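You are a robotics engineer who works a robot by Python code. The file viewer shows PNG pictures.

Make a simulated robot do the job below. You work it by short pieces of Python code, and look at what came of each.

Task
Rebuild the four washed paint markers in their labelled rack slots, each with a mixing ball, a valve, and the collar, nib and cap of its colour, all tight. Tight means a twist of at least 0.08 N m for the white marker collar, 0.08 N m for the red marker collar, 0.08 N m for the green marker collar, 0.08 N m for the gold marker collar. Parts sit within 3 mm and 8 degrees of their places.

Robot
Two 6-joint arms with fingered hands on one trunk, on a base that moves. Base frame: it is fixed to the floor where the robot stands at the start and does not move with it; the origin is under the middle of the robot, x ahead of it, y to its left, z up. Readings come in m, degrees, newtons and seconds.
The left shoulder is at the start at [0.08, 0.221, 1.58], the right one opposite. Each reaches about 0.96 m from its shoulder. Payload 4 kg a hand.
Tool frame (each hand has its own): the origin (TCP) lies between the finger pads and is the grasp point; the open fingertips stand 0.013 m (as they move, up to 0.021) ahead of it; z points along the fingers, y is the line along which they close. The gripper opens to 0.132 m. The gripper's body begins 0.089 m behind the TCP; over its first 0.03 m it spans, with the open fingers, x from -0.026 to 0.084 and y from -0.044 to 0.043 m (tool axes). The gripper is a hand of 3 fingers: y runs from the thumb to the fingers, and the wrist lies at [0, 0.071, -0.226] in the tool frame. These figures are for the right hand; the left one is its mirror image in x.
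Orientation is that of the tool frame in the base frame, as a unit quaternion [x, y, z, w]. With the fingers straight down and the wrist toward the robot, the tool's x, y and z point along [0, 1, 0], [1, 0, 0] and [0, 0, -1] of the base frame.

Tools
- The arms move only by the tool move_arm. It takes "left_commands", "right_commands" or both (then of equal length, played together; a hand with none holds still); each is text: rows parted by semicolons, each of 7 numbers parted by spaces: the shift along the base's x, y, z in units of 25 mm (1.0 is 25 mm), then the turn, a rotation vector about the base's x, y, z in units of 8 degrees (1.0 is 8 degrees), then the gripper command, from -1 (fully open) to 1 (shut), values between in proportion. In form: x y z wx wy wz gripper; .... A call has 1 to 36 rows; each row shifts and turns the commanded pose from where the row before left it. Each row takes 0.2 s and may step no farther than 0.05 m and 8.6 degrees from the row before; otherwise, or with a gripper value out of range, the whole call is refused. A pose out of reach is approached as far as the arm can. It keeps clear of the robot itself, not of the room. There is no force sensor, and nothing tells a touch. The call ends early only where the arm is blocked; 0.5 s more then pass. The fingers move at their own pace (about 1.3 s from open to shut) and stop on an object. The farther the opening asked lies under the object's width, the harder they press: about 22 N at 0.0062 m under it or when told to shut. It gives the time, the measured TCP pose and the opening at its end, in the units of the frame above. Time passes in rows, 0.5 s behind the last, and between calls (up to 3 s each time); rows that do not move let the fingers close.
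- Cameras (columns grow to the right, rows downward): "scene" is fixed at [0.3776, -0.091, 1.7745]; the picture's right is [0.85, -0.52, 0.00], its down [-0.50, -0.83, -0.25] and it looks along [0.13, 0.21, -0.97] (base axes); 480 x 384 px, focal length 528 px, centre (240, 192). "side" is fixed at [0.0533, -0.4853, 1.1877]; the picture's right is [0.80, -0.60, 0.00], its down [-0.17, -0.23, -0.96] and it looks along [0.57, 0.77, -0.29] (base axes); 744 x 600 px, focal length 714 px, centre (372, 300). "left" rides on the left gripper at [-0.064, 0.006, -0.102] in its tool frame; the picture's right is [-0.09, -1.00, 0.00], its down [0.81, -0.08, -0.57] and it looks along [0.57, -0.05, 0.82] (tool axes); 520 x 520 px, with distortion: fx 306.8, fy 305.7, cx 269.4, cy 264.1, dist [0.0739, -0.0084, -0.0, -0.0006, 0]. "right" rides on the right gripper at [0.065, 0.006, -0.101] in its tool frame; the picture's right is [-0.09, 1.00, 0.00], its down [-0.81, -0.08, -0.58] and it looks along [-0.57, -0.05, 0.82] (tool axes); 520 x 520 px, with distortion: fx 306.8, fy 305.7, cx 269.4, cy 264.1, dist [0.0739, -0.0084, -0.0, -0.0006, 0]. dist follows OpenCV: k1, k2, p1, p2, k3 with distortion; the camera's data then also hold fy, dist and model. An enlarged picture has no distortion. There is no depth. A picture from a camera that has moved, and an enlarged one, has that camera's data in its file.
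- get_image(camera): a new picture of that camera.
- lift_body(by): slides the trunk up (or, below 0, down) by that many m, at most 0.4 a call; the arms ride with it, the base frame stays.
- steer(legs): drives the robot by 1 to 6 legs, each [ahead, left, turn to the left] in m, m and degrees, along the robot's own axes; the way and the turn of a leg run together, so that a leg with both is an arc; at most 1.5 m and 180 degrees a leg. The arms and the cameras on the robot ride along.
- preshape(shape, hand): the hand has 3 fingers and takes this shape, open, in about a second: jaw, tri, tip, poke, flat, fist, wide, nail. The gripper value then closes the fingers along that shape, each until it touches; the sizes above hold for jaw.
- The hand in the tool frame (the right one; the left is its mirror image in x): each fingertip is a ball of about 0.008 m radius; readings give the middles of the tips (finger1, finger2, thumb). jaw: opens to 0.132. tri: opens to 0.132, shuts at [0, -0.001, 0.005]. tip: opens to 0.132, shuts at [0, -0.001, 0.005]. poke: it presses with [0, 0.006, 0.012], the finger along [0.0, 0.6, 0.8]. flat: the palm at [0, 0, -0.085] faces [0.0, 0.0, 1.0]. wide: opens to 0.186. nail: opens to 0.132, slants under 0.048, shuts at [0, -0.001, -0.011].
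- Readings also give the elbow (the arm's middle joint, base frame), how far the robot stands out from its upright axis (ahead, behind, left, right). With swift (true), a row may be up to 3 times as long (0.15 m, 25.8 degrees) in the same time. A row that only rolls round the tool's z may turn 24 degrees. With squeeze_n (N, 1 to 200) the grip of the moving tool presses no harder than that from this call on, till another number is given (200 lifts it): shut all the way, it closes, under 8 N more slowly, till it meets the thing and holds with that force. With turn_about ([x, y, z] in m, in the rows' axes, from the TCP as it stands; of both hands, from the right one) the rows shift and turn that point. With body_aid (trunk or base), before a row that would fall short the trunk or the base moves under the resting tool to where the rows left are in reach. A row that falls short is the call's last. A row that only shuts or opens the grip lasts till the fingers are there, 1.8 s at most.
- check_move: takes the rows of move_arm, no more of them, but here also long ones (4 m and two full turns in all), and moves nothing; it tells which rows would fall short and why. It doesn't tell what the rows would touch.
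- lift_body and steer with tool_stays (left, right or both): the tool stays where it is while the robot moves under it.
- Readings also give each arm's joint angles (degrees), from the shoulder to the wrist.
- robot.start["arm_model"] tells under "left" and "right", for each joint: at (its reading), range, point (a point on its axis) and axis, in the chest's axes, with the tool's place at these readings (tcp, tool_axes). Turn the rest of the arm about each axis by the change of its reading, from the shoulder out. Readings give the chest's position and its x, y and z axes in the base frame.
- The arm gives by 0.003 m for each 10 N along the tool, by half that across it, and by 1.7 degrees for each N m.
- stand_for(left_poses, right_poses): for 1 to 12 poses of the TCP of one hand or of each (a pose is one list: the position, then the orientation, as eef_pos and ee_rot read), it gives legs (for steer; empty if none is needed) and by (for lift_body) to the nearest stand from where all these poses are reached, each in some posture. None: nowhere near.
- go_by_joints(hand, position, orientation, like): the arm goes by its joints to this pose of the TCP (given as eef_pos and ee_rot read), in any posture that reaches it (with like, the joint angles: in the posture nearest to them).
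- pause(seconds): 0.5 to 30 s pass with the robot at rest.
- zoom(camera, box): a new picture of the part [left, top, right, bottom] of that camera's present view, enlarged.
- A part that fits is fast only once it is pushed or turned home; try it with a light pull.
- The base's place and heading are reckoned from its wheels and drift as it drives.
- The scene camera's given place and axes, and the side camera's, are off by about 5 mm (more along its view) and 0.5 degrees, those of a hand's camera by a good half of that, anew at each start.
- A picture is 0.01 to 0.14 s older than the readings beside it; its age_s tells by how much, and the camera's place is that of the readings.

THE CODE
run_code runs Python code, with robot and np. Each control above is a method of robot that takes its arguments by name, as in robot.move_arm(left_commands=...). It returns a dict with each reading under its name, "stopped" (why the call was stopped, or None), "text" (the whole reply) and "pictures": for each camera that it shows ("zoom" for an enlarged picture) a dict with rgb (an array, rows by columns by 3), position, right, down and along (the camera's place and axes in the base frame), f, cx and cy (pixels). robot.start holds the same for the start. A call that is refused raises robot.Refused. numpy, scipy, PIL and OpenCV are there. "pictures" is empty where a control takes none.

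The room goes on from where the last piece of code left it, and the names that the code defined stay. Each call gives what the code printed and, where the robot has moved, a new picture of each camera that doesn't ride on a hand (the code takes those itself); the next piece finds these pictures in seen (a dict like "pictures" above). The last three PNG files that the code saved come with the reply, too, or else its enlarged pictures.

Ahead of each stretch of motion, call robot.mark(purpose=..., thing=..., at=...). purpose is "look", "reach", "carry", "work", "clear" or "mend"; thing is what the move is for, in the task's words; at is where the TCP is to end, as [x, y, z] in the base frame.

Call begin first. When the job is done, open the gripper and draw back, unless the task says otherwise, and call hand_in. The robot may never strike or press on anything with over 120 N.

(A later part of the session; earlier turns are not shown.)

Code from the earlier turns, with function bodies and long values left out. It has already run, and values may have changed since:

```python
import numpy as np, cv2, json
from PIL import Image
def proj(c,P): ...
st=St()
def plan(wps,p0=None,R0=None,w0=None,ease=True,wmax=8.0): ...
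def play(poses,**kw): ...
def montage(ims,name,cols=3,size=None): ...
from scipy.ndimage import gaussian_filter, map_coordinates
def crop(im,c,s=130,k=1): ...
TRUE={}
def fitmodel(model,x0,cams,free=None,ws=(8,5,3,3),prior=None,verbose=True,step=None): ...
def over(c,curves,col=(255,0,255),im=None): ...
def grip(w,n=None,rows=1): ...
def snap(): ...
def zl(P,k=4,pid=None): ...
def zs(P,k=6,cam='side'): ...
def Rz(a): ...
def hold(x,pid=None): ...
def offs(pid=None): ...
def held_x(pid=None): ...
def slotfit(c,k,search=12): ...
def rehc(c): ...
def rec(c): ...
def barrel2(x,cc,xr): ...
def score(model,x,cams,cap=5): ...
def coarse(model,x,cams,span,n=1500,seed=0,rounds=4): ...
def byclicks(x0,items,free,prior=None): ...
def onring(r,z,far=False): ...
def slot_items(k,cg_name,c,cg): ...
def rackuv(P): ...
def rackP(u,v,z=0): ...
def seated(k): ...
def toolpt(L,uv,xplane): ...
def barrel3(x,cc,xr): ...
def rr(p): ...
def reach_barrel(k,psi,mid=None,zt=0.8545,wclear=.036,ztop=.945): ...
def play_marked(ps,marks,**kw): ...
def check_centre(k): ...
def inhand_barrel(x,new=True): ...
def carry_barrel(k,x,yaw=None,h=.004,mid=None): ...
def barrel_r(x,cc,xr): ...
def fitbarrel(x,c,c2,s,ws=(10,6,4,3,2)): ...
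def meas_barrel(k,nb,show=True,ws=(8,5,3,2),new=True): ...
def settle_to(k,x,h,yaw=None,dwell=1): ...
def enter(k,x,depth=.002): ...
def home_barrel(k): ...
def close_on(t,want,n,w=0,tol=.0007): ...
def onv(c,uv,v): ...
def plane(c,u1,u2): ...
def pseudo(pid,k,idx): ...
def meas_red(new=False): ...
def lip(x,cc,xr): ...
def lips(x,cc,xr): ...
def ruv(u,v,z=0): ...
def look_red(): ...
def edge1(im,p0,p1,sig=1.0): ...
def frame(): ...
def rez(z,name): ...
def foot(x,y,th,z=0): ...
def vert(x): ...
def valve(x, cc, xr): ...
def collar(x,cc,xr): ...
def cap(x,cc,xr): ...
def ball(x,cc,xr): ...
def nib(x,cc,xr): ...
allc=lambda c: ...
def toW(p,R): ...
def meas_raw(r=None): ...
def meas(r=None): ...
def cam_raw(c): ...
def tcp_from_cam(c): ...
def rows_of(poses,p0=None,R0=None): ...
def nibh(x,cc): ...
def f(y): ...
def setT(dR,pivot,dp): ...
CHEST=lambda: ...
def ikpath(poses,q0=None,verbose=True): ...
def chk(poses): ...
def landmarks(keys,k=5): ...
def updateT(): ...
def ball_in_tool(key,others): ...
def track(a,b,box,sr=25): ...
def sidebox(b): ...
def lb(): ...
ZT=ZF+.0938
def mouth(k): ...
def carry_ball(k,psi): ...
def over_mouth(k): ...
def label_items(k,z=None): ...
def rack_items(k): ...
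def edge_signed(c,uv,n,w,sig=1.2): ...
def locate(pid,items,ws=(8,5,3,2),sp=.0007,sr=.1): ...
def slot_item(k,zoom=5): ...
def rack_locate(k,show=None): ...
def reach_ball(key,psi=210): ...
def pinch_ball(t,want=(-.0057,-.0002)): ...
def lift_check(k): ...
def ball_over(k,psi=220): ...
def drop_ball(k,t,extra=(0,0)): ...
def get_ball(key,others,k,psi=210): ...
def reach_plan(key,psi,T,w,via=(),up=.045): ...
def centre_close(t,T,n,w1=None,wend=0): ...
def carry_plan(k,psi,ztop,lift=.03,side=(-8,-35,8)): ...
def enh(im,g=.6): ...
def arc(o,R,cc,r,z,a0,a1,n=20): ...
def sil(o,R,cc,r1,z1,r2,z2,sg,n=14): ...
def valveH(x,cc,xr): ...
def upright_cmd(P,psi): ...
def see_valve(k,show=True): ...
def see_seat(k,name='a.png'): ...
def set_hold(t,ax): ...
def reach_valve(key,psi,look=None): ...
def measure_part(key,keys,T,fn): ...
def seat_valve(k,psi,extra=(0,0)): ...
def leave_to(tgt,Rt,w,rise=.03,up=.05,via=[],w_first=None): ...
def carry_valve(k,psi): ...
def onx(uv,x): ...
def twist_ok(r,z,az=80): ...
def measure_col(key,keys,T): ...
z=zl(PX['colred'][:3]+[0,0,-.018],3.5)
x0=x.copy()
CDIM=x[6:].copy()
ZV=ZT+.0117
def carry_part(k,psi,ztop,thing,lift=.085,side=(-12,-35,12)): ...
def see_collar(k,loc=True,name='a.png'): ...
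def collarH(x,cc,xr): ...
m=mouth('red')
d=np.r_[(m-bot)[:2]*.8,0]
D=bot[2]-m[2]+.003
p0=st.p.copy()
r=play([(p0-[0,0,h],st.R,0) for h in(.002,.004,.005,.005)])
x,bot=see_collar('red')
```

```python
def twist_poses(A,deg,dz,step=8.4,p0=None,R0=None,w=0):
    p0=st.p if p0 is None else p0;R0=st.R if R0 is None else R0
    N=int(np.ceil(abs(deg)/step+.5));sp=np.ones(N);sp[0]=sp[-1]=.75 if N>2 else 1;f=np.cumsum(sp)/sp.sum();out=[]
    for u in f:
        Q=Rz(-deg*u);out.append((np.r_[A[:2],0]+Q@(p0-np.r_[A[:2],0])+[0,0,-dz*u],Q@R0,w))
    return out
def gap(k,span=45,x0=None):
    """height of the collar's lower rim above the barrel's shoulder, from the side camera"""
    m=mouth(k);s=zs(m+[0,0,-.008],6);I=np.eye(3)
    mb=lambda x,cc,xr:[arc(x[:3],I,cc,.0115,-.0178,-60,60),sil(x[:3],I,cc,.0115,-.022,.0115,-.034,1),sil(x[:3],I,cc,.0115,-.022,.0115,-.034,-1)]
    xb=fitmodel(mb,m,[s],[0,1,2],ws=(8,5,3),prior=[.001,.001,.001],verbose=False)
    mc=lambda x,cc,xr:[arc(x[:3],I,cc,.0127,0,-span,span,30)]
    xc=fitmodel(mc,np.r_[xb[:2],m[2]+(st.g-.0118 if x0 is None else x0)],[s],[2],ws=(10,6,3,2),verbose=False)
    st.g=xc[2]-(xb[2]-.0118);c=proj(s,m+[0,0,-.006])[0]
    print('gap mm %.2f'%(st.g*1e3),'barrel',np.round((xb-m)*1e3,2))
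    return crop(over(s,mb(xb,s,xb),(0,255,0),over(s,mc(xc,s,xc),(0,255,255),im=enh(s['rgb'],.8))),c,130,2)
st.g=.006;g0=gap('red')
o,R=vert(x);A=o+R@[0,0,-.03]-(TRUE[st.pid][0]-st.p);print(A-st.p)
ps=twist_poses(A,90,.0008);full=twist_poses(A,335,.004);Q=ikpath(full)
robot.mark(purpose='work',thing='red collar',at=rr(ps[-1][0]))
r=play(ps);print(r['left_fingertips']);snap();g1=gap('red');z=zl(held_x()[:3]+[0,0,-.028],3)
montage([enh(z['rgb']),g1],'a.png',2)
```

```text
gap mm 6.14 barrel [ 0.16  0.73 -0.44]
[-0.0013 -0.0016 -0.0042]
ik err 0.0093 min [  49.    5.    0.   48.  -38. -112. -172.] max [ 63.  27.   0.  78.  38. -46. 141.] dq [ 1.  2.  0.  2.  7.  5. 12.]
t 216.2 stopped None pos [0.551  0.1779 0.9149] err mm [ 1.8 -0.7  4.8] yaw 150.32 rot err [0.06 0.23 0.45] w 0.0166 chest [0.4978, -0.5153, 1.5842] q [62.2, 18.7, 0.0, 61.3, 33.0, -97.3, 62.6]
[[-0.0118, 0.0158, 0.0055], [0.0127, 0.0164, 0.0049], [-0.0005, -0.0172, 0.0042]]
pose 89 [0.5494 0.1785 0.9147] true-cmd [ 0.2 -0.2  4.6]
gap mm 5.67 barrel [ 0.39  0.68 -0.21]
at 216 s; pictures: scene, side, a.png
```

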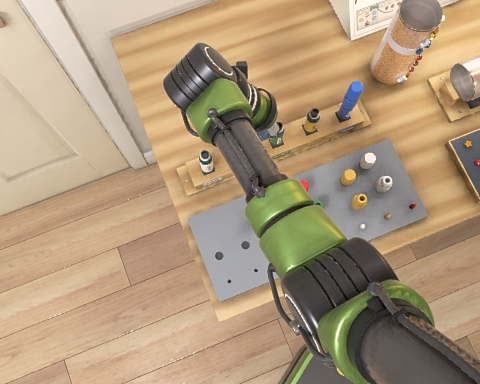

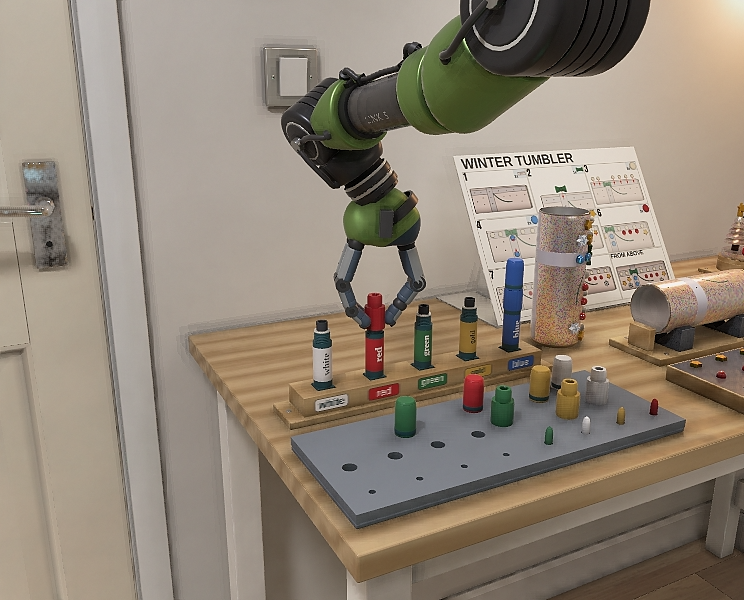

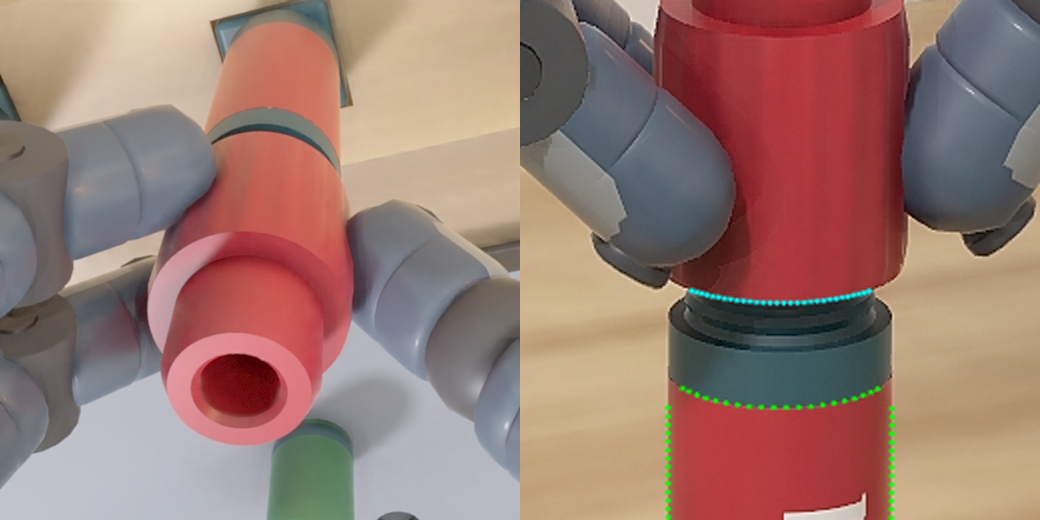

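```python
def ok(ps,**kw):
    txt=robot.check_move(left_commands='; '.join(rows_of(ps[:36])))['text']
    if not txt.startswith('every row'): print(txt[:400]);return False
    return True
ps=twist_poses(A,235,0);Q=ikpath(ps);print(len(ps))
if ok(ps):
    r=play(ps);print(r['left_fingertips']);snap();st.g-=.001;g1=gap('red');z=zl(held_x()[:3]+[0,0,-.028],3)
    montage([enh(z['rgb']),g1],'a.png',2)
```

```text
ik err 0.0000 min [  49.    5.    0.   48.  -38. -112. -158.] max [ 62.  27.   0.  78.  31. -49.  57.] dq [ 1.  2.  0.  2.  6.  5. 11.]
29
t 222.5 stopped None pos [0.5483 0.1816 0.9142] err mm [ 0.6 -0.3  4.1] yaw -85.12 rot err [0.22 0.07 0.  ] w 0.0168 chest [0.4979, -0.5154, 1.5842] q [54.0, 5.1, 0.0, 79.2, -13.0, -48.7, -158.1]
[[-0.0118, 0.0158, 0.0055], [0.0127, 0.0164, 0.0049], [-0.0005, -0.0172, 0.0042]]
pose 90 [0.5477 0.1818 0.9139] true-cmd [-0.1 -0.2  3.8]
gap mm 4.36 barrel [ 0.17  0.73 -0.21]
at 222 s; pictures: scene, side, a.png
```

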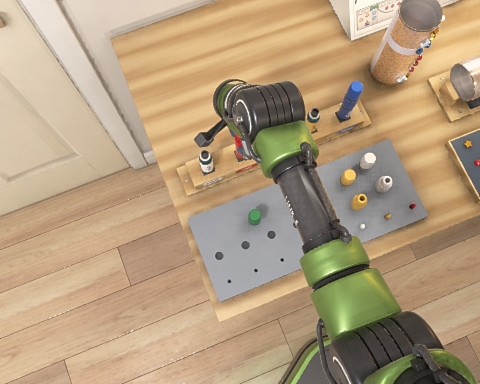

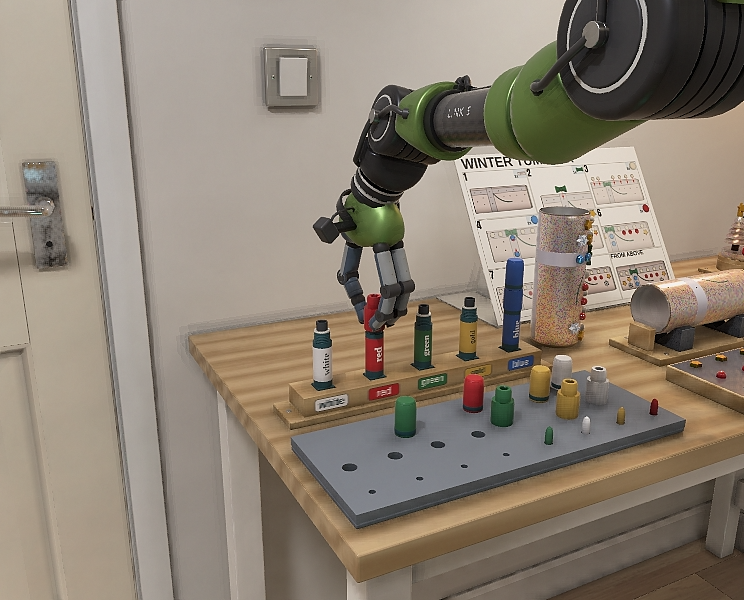

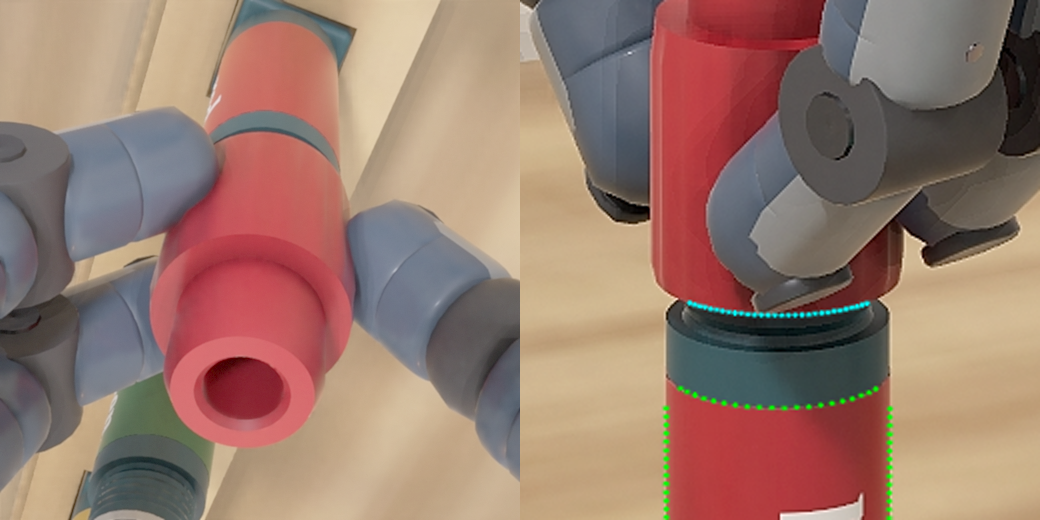

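```python
g=st.g;gb=gap('blue',x0=.0003);st.g=g
s=zs(mouth('blue')+[0,0,-.008],6);c=proj(s,mouth('blue')+[0,0,-.006])[0]
montage([gb,crop(enh(s['rgb']),c,87,3)],'a.png',2)
```

```text
gap mm 11.25 barrel [-0.1   0.02 -0.06]
at 222 s; pictures: a.png
```

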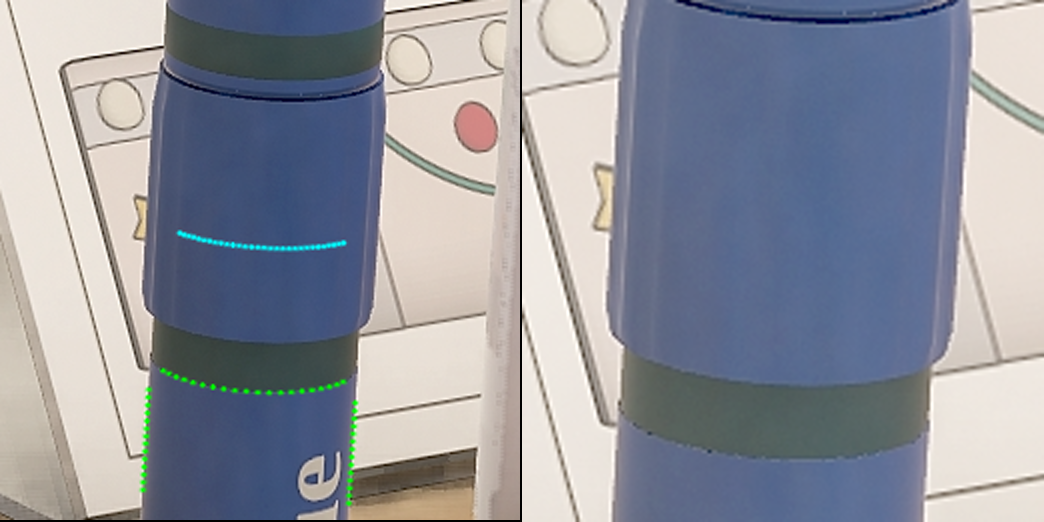

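```python
g=st.g;st.g=.0003;gb=gap('blue');GB=st.g;st.g=g
montage([gb],'a.png',2)
```

```text
gap mm 0.20 barrel [-0.09  0.04 -0.07]
at 222 s; pictures: a.png
```

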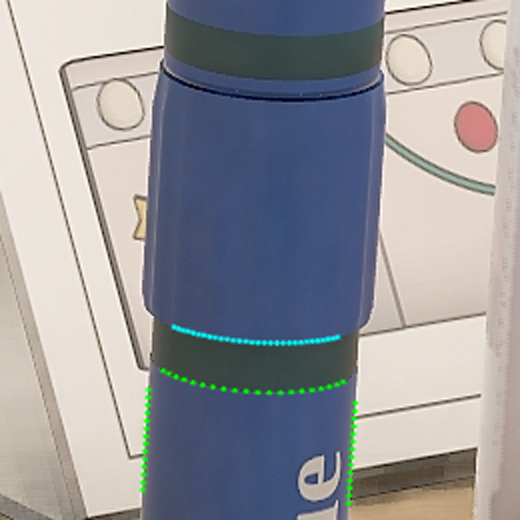

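```python
def stroke(k,back,fwd,wopen=.033,n=10,lift=0.,pre=.0005,thing=None,show=True):
    thing=thing or k+' collar'
    robot.mark(purpose='work',thing=thing,at=rr(st.p))
    p=st.p+[0,0,lift];ps=[(p,st.R,wopen)]+twist_poses(A,-back,0,step=8.5,p0=p,w=wopen)
    ps[-1]=(ps[-1][0],ps[-1][1],wopen-.006)
    assert len(ps)<=36,len(ps)
    if not ok(ps): return
    r=play(ps)
    if r['stopped']: return
    g0=gap(k)
    tw=twist_poses(A,fwd,fwd/360*.002+pre,step=8.5);ps=[(st.p,st.R,0)]+tw
    assert len(ps)<=36,len(ps)
    if not ok(ps): return
    r=play(ps,squeeze_n=n);print(r['left_fingertips']);snap();st.g=max(GB,st.g-fwd/360*.002);g1=gap(k)
    if show: montage([g0,g1],'a.png',2)
stroke('red',285,285,lift=.0022)
```

```text
t 230.2 stopped None pos [0.5506 0.1794 0.9143] err mm [ 1.  -0.9  2. ] yaw -159.89 rot err [ 0.   -0.19  0.23] w 0.0255 chest [0.4971, -0.5151, 1.584] q [62.6, 10.1, 0.0, 73.1, 36.5, -70.9, 104.5]
gap mm 4.36 barrel [-0.34  0.23 -0.08]
t 238.6 stopped None pos [0.5481 0.1809 0.911 ] err mm [ 0.4 -1.   0.7] yaw -85.12 rot err [-0.24  0.05 -0.  ] w 0.0184 chest [0.4962, -0.5162, 1.5837] q [54.2, 5.3, 0.0, 78.6, -12.7, -48.6, -158.3]
[[-0.0122, 0.0171, 0.0056], [0.0129, 0.0157, 0.0046], [0.0008, -0.0156, 0.0038]]
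pose 91 [0.5474 0.1814 0.9107] true-cmd [-0.3 -0.5  0.5]
gap mm 2.77 barrel [ 0.13  0.66 -0.44]
at 239 s; pictures: scene, side, a.png
```

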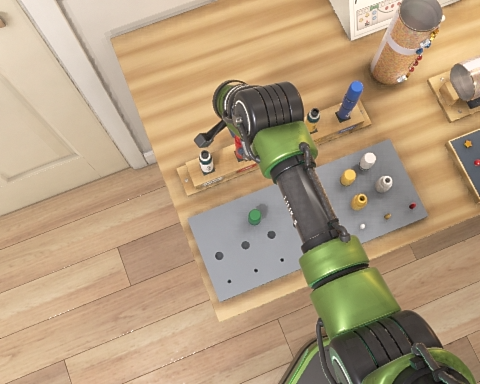

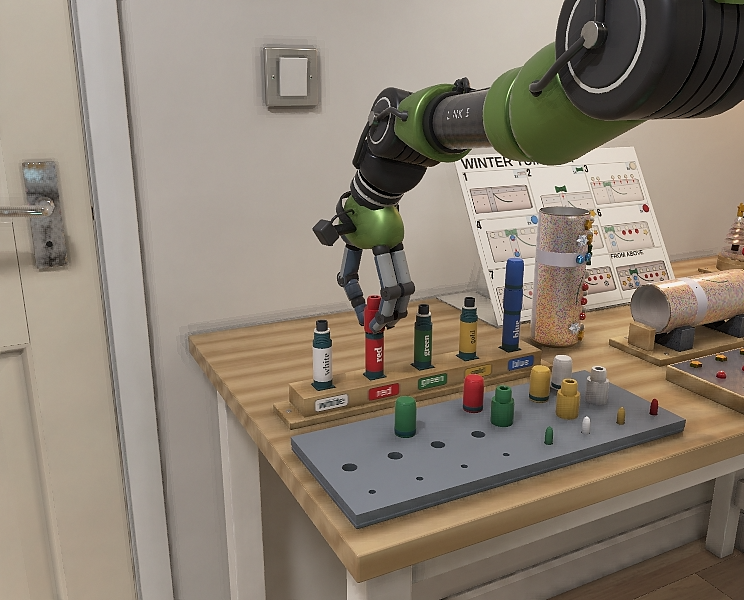

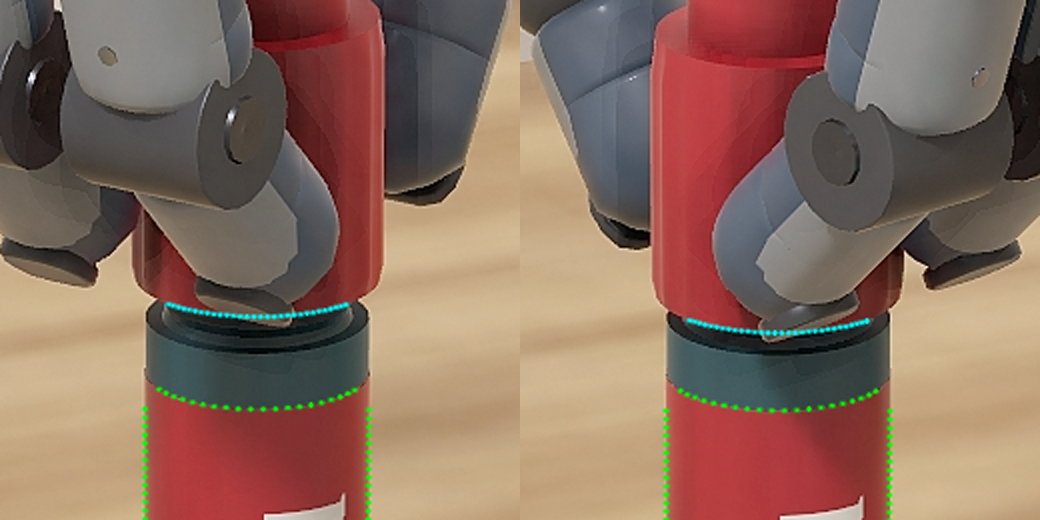

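```python
stroke('red',270,270,pre=.0002)
```

```text
t 246.8 stopped None pos [0.5511 0.1796 0.9093] err mm [ 1.4 -0.2 -1. ] yaw -174.99 rot err [-0.55  0.07  0.14] w 0.0275 chest [0.4965, -0.5153, 1.5838] q [63.1, 13.0, 0.0, 68.6, 37.8, -79.2, 91.0]
gap mm 2.80 barrel [ 0.26  0.48 -0.24]
t 254.3 stopped None pos [0.5488 0.1821 0.9072] err mm [ 1.1  0.2 -1.4] yaw -85.12 rot err [-0.   -0.05  0.  ] w 0.0184 chest [0.4964, -0.5171, 1.5831] q [54.0, 5.4, 0.0, 77.9, -13.1, -47.9, -157.9]
[[-0.0121, 0.0163, 0.0046], [0.0129, 0.016, 0.0056], [0.0, -0.0171, 0.0028]]
pose 92 [0.5479 0.1818 0.9069] true-cmd [ 0.1 -0.2 -1.6]
gap mm 1.33 barrel [ 0.48  0.78 -0.01]
at 254 s; pictures: scene, side, a.png
```

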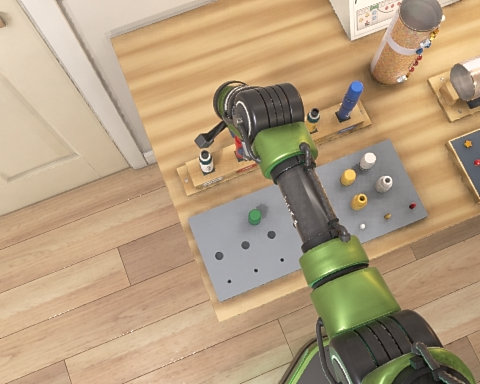

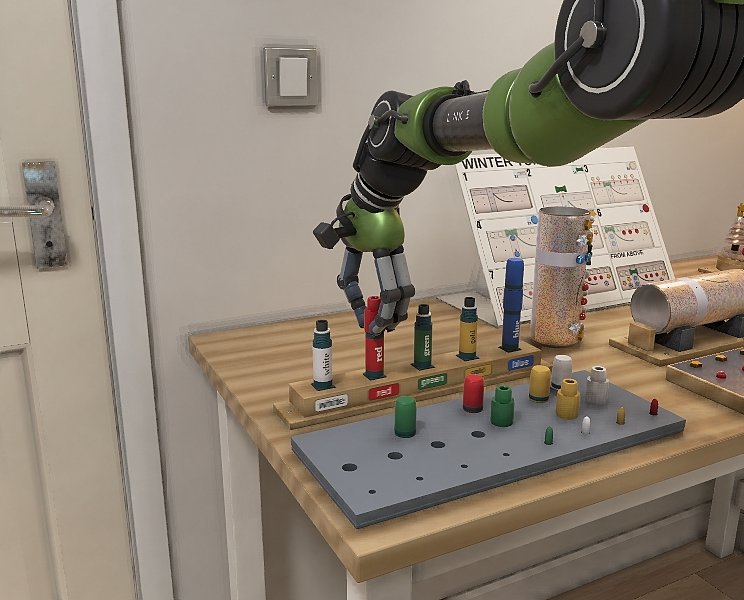

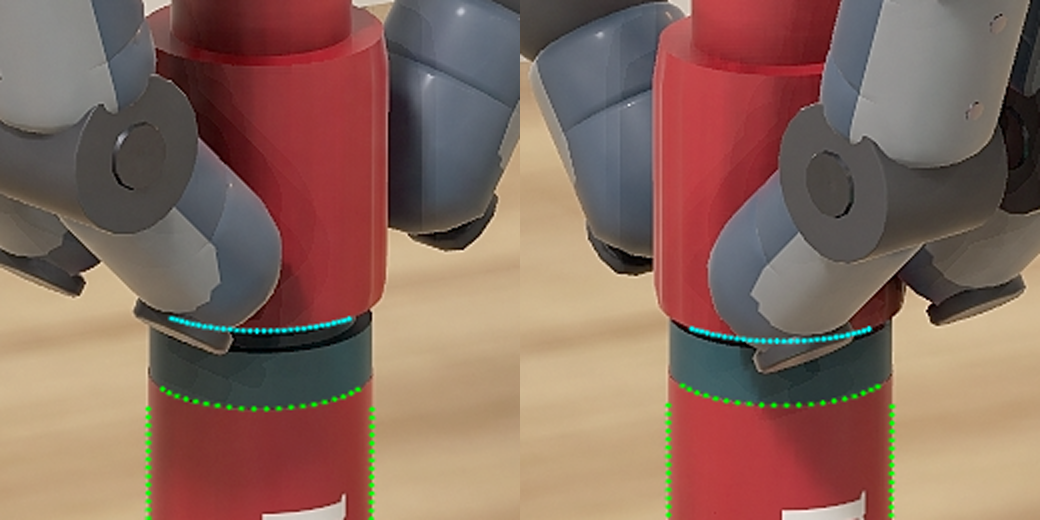

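```python
stroke('red',280,195,n=14,lift=.004,pre=.0002)
def sideband(k): 
    m=mouth(k);return zs(m+[0,0,-.008],6)
S0=sideband('red');L0=zl(held_x()[:3]+[0,0,-.028],3);F0=robot.zoom(camera='left',box=[170,150,370,350])['pictures']['zoom']
montage([enh(L0['rgb']),enh(F0['rgb'])],'b.png',2)
```

```text
t 261.9 stopped None pos [0.5507 0.1797 0.9111] err mm [ 1.1 -0.4 -1.5] yaw -165.14 rot err [-0.22 -0.16 -0.01] w 0.0283 chest [0.4961, -0.5153, 1.5832] q [62.8, 11.1, 0.0, 71.4, 37.3, -73.4, 99.6]
gap mm 1.27 barrel [ 0.19  0.36 -0.28]
t 267.8 stopped None pos [0.5463 0.1799 0.9091] err mm [ 0.7 -0.3 -2.2] yaw -0.26 rot err [ 0.19 -0.08 -0.13] w 0.0173 chest [0.4974, -0.5156, 1.5833] q [49.2, 16.8, 0.0, 63.3, -35.5, -91.2, -71.1]
[[-0.0122, 0.0141, 0.0049], [0.0121, 0.0159, 0.0054], [-0.0006, -0.0167, 0.0028]]
pose 93 [0.5461 0.18   0.9093] true-cmd [ 0.5 -0.2 -1.9]
gap mm 0.23 barrel [-0.07  0.79 -0.26]
at 268 s; pictures: scene, side, a.png, b.png
```

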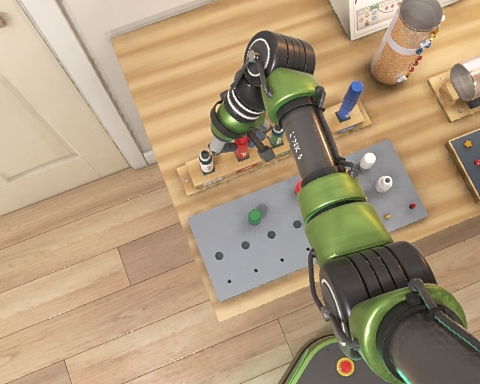

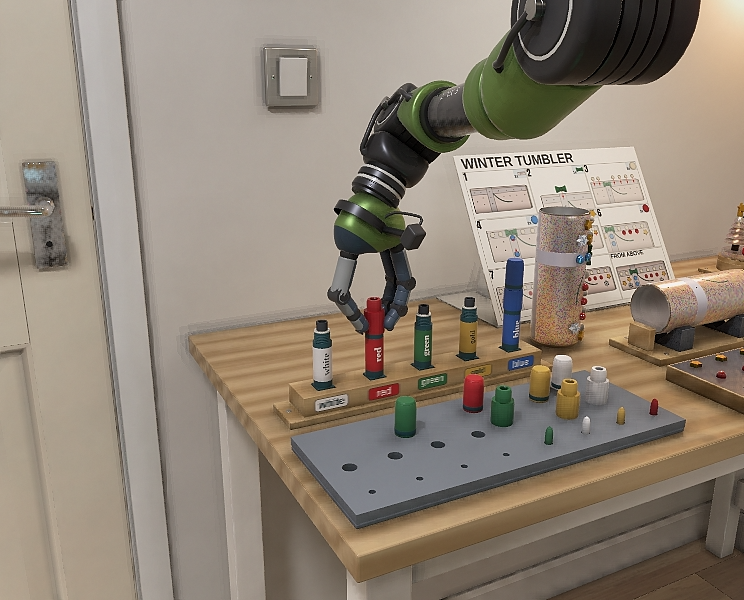

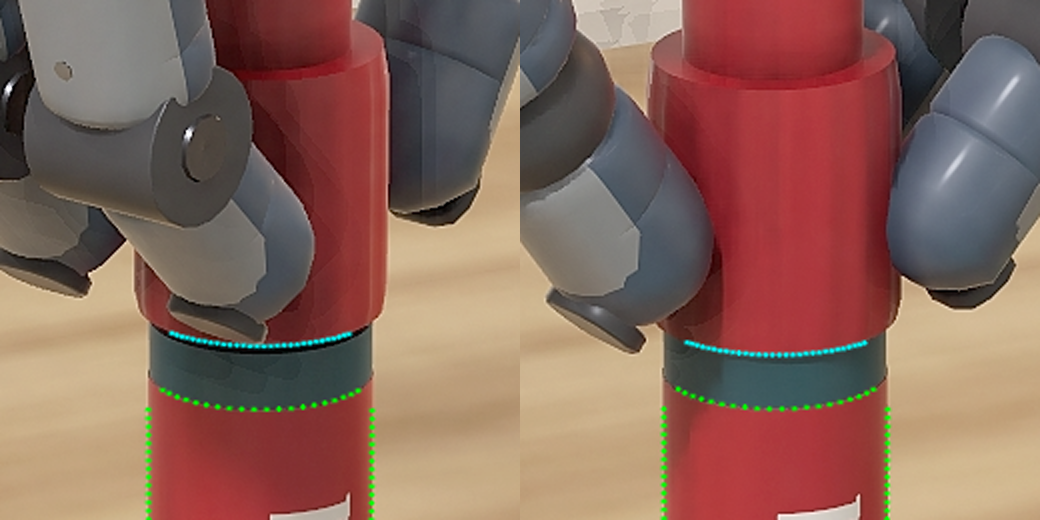

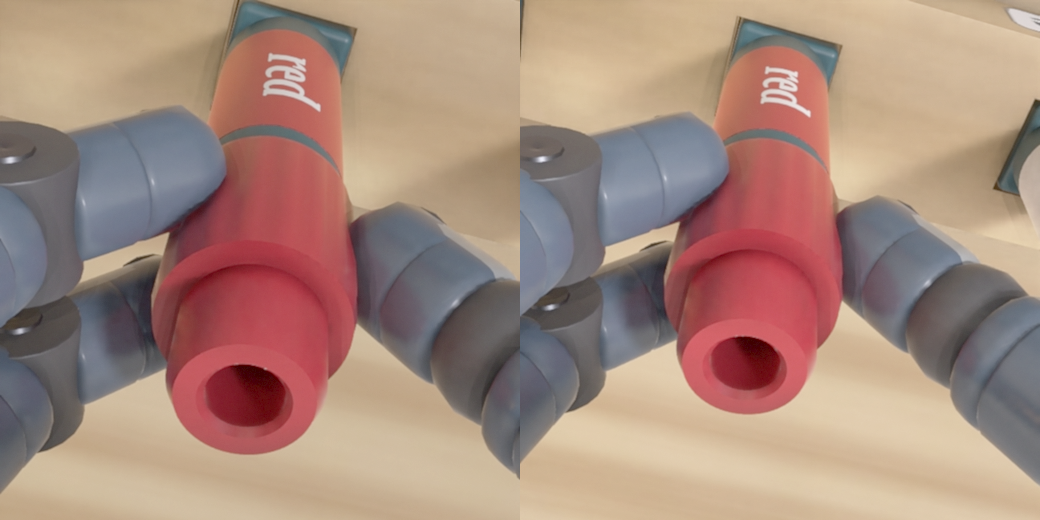

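```python
def ribs(s,k,zc=.016):
    """brightness round the collar's ribbed part as seen from the side camera, by azimuth"""
    m=mouth(k);q=s['position']-m;az=np.degrees(np.arctan2(q[1],q[0]));a=np.arange(-60,60.1,.5);g=cv2.cvtColor(s['rgb'],cv2.COLOR_RGB2GRAY).astype(float)*0+s['rgb'].astype(float).sum(2);out=0
    hs=np.linspace(zc-.003,zc+.006,25)
    for h in hs:
        P=m+[0,0,-.0118+h]+.01285*np.c_[np.cos(np.radians(az+a)),np.sin(np.radians(az+a)),0*a];uv=proj(s,P);out=out+map_coordinates(g,[uv[:,1],uv[:,0]],order=1)
    return a,out/len(hs)
def band(s,k,gain=4):
    c=proj(s,mouth(k)+[0,0,-.004])[0];im=crop(s['rgb'],c,130,2).astype(float);bl=gaussian_filter(im,(12,1,0));lo=gaussian_filter(im,(12,14,0))
    return np.clip(im+gain*(bl-lo),0,255).astype(np.uint8)
FB=[170,150,370,350]
def more(k,deg,n=14):
    r=play(twist_poses(A,deg,0,step=6.5),squeeze_n=n);snap();g=gap(k);print(r['left_fingertips'])
    return sideband(k),robot.zoom(camera='left',box=FB)['pictures']['zoom']
S1,F1=more('red',25)
for nm,b in dict(f1=(90,125,190,210),f2=(60,265,130,350),th=(345,210,430,300),top=(160,320,295,415)).items(): print(nm,np.round(track(F0,F1,b),2))
montage([band(S0,'red'),band(S1,'red'),enh(F0['rgb']),enh(F1['rgb'])],'a.png',2)
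```

```text
t 269.2 stopped None pos [0.546  0.1807 0.9088] err mm [ 0.1 -0.3 -2.5] yaw -24.94 rot err [-0.22 -0.09  0.18] w 0.0181 chest [0.4973, -0.5159, 1.5833] q [49.1, 12.6, 0.0, 69.0, -37.4, -78.0, -91.8]
pose 94 [0.5456 0.1806 0.9085] true-cmd [-0.3 -0.4 -2.7]
gap mm 0.17 barrel [ 0.21  1.47 -0.29]
[[-0.0122, 0.0141, 0.0049], [0.0114, 0.0146, 0.0052], [-0.0006, -0.0167, 0.0028]]
f1 [-1.93  1.3 ]
f2 [13.82 -1.84]
th [0.79 0.09]
top [2.15 1.22]
at 269 s; pictures: scene, side, a.png
```

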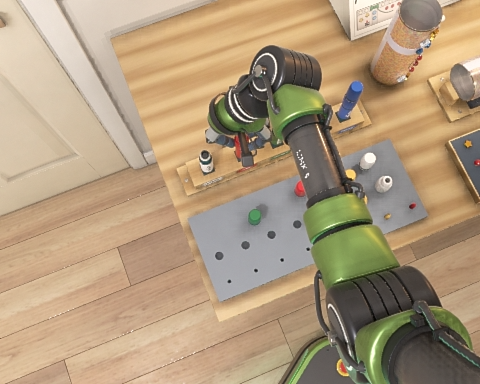

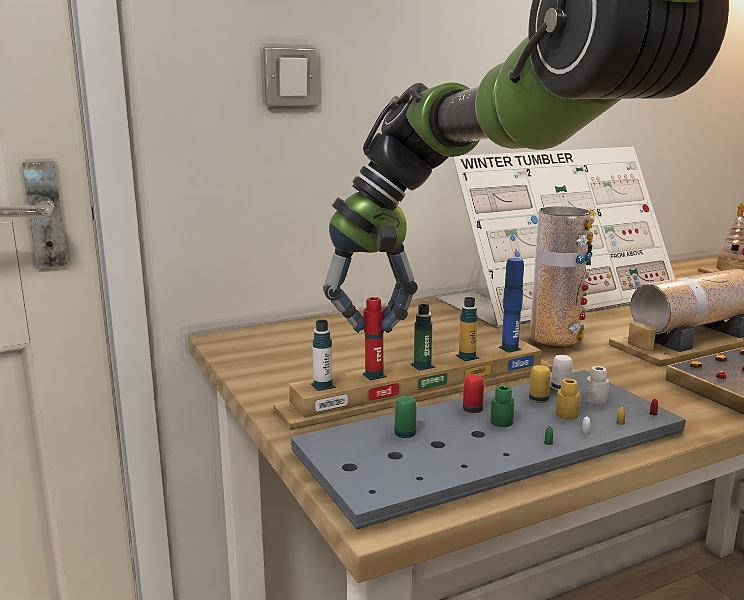

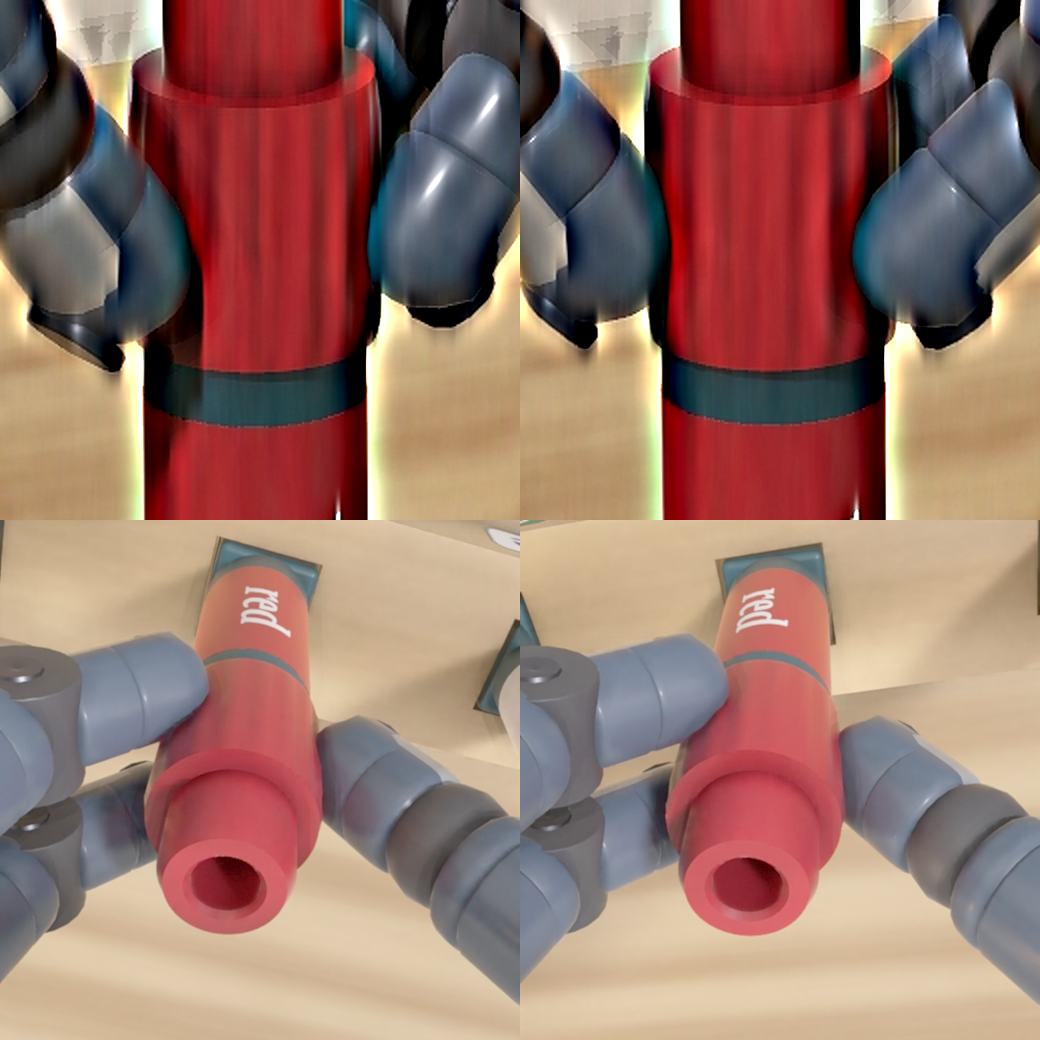

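```python
S2,F2=more('red',22)
for nm,b in dict(f1=(90,125,190,210),f2=(60,265,130,350),th=(345,210,430,300),top=(160,320,295,415)).items(): print(nm,np.round(track(F0,F2,b),2))
def plot(curves,name,H=300,W=960):
    im=np.full((H,W,3),255,np.uint8);lo=min(c.min() for c in curves);hi=max(c.max() for c in curves)
    for c,col in zip(curves,[(255,0,0),(0,160,0),(0,0,255),(0,0,0)]):
        P=np.c_[np.linspace(0,W-1,len(c)),(hi-c)/(hi-lo)*(H-1)].astype(np.int32);cv2.polylines(im,[P],False,col,1,cv2.LINE_AA)
    Image.fromarray(im).save(name)
cs=[]
for s in(S0,S1,S2):
    a,g=ribs(s,'red',.019);g=gaussian_filter(g,1.5)-gaussian_filter(g,16);cs.append(np.clip(g,-10,10))
plot(cs,'b.png')
montage([band(S1,'red'),band(S2,'red'),enh(F1['rgb']),enh(F2['rgb'])],'a.png',2)
```

```text
t 270.6 stopped None pos [0.5473 0.1808 0.9084] err mm [ 0.8 -0.8 -2.9] yaw -47.12 rot err [-0.46 -0.03 -0.01] w 0.0184 chest [0.4975, -0.5153, 1.5832] q [50.1, 9.1, 0.0, 73.6, -34.1, -65.5, -111.9]
pose 95 [0.5469 0.1812 0.908 ] true-cmd [ 0.4 -0.4 -3.2]
gap mm 0.09 barrel [ 0.17  0.72 -0.36]
[[-0.0117, 0.0163, 0.0043], [0.0123, 0.0144, 0.0044], [-0.0006, -0.0167, 0.0028]]
f1 [-11.85   0.02]
f2 [11.57  6.23]
th [ 0.32 -0.29]
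top [-3.73 -8.17]
at 271 s; pictures: scene, side, b.png, a.png
```

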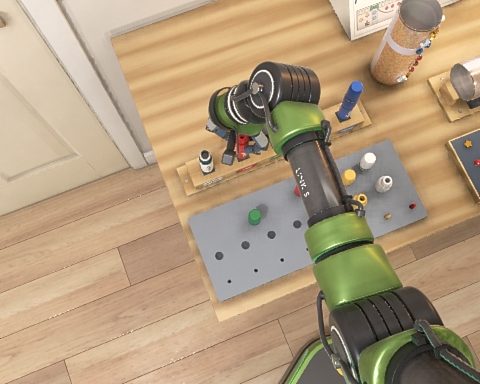

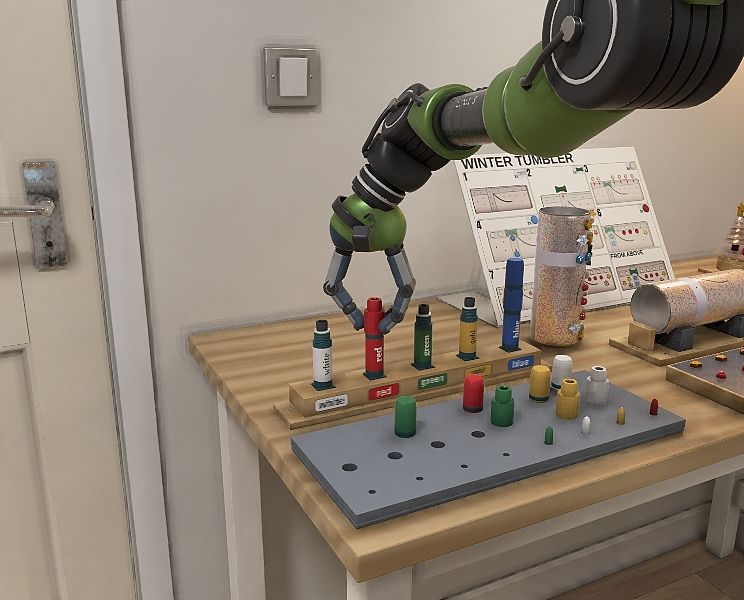

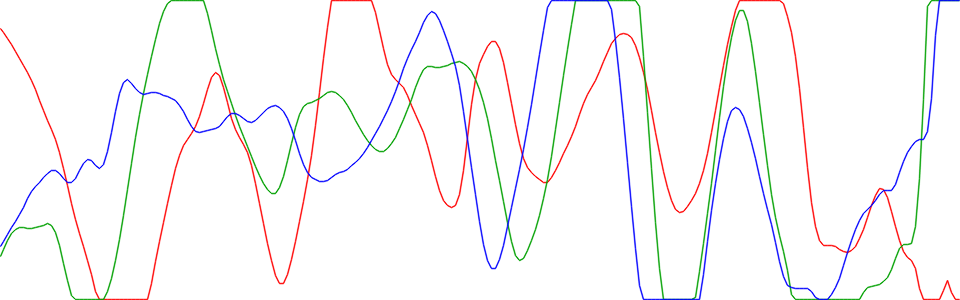

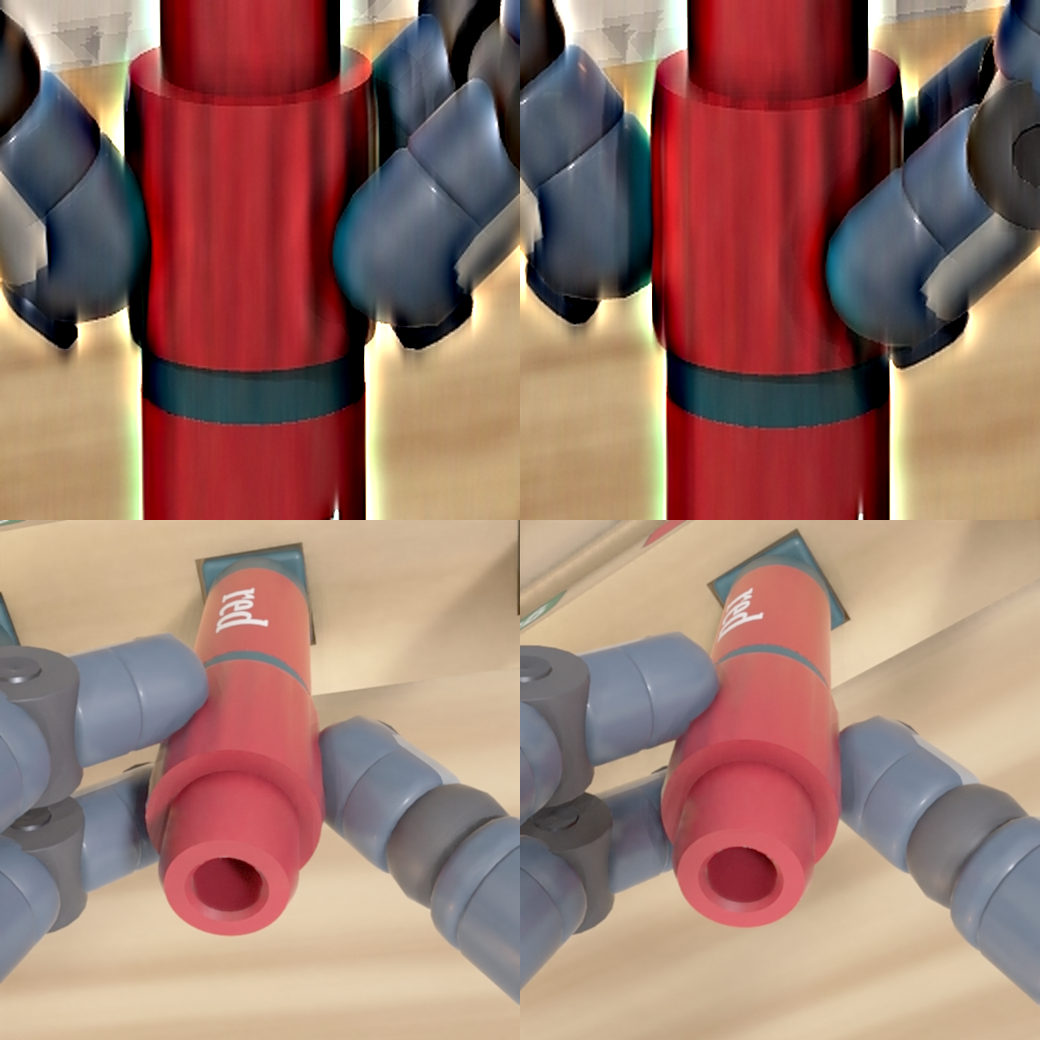

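```python
BX=dict(f1=(90,125,190,210),f2=(60,265,130,350),th=(345,210,430,300),top=(160,320,295,415))
S3,F3=more('red',17)
print({nm:np.round(track(F0,F3,b),1) for nm,b in BX.items()})
S4,F4=more('red',8)
print({nm:np.round(track(F0,F4,b),1) for nm,b in BX.items()})
cs=[]
for s in(S2,S3,S4):
    a,g=ribs(s,'red',.020);g=gaussian_filter(g,1.5)-gaussian_filter(g,16);cs.append(np.clip(g,-10,10))
plot(cs,'b.png')
montage([band(S3,'red'),band(S4,'red'),enh(F3['rgb']),enh(F4['rgb'])],'a.png',2)
```

```text
t 272.4 stopped None pos [0.5483 0.182  0.9083] err mm [ 1.3  0.2 -3. ] yaw -63.33 rot err [-0.26 -0.29  0.79] w 0.0169 chest [0.4979, -0.5156, 1.5832] q [51.5, 7.0, 0.0, 76.3, -27.7, -56.6, -129.3]
pose 96 [0.5484 0.1828 0.9081] true-cmd [ 1.4  1.  -3.1]
gap mm 0.01 barrel [-0.71  0.07 -0.37]
[[-0.012, 0.018, 0.0052], [0.012, 0.0113, 0.0043], [0.0004, -0.0172, 0.0039]]
{'f1': array([-25. ,   0.5]), 'f2': array([22.4,  9.9]), 'th': array([-3.4, -2.1]), 'top': array([ -3.8, -22.8])}
t 273.3 stopped None pos [0.5483 0.1809 0.9083] err mm [ 1. -1. -3.] yaw -71.74 rot err [-0.18  0.12  0.37] w 0.0158 chest [0.4975, -0.5158, 1.5833] q [52.2, 6.2, 0.0, 77.3, -23.3, -53.1, -139.4]
pose 97 [0.548 0.181 0.908] true-cmd [ 0.7 -0.9 -3.3]
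gap mm -0.11 barrel [-3.56  0.05 -0.11]
[[-0.012, 0.018, 0.0052], [0.0121, 0.0089, 0.004], [0.0004, -0.0172, 0.0039]]
{'f1': array([-25. ,  -0.6]), 'f2': array([25. , 11.6]), 'th': array([-4.3, -1.9]), 'top': array([  6.4, -25. ])}
at 273 s; pictures: scene, side, b.png, a.png
```

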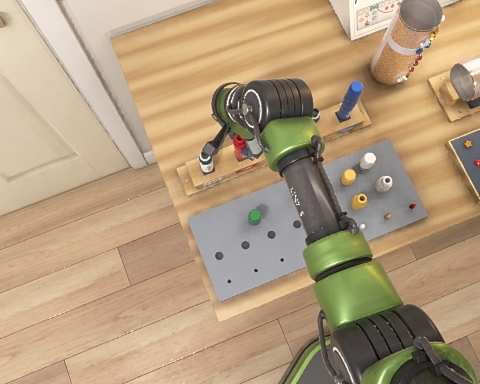

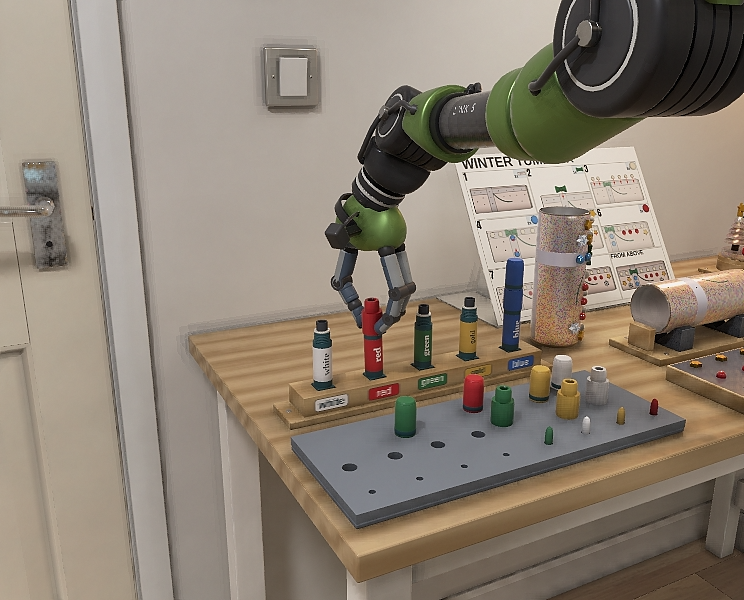

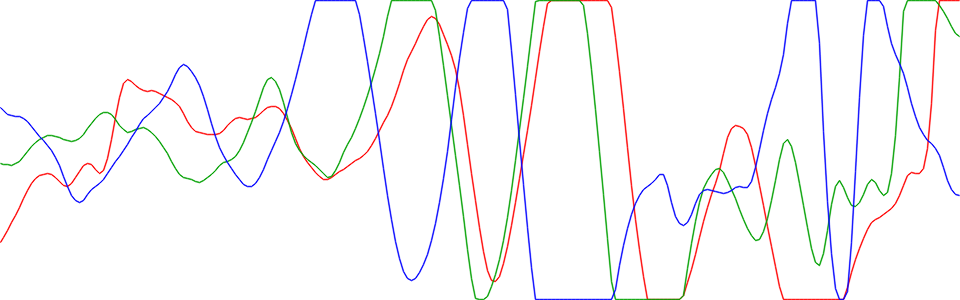

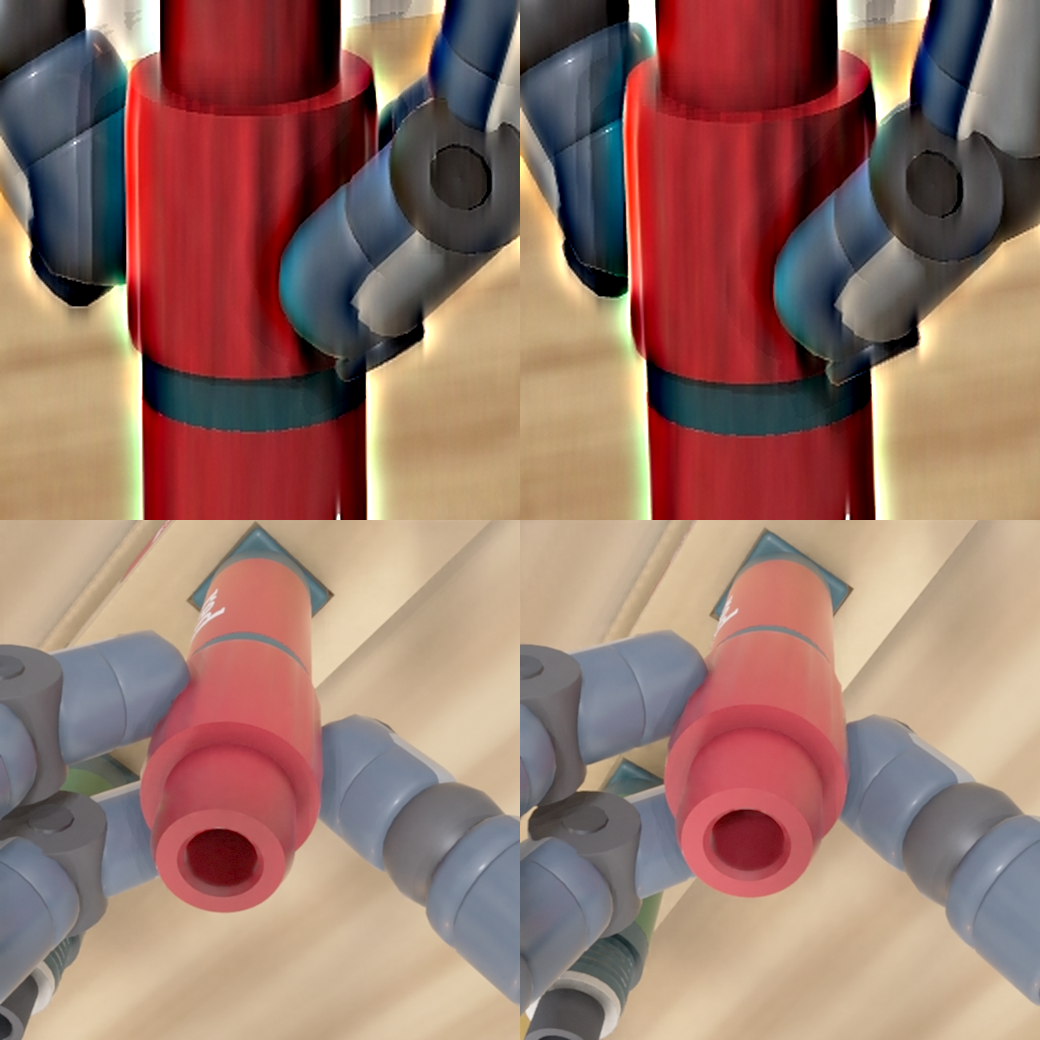

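```python
GRID=[[u,v,u+130,v+130] for u in(0,130,260,390) for v in(0,130,260,390)]
def grid_pics(): return [robot.zoom(camera='left',box=b)['pictures']['zoom'] for b in GRID]
snap();pidA=st.pid;GA=grid_pics();LA=st.L;pA,RA=TRUE[pidA];SA=zs(pA+[0,0,.11],4)
robot.mark(purpose='clear',thing='red collar',at=rr(st.p))
r=grip(.036);snap();GBp=grid_pics();SB=zs(pA+[0,0,.11],4);g=gap('red')
montage([enh(LA['rgb']),enh(st.L['rgb'])],'a.png',2);montage([SA,g],'b.png',2)
```

```text
pose 98 [0.548 0.181 0.908] true-cmd [ 0.7 -0.9 -3.3]
t 274.8 stopped None pos [0.548  0.182  0.9088] err mm [ 0.7  0.1 -2.5] yaw -71.97 rot err [-0.18  0.12  0.15] w 0.0361 chest [0.497, -0.5156, 1.5832] q [52.3, 6.1, 0.0, 77.3, -23.0, -52.8, -139.9]
pose 99 [0.5481 0.1816 0.9086] true-cmd [ 0.8 -0.3 -2.6]
gap mm 0.11 barrel [ 0.44  0.38 -0.15]
at 275 s; pictures: scene, side, a.png, b.png
```

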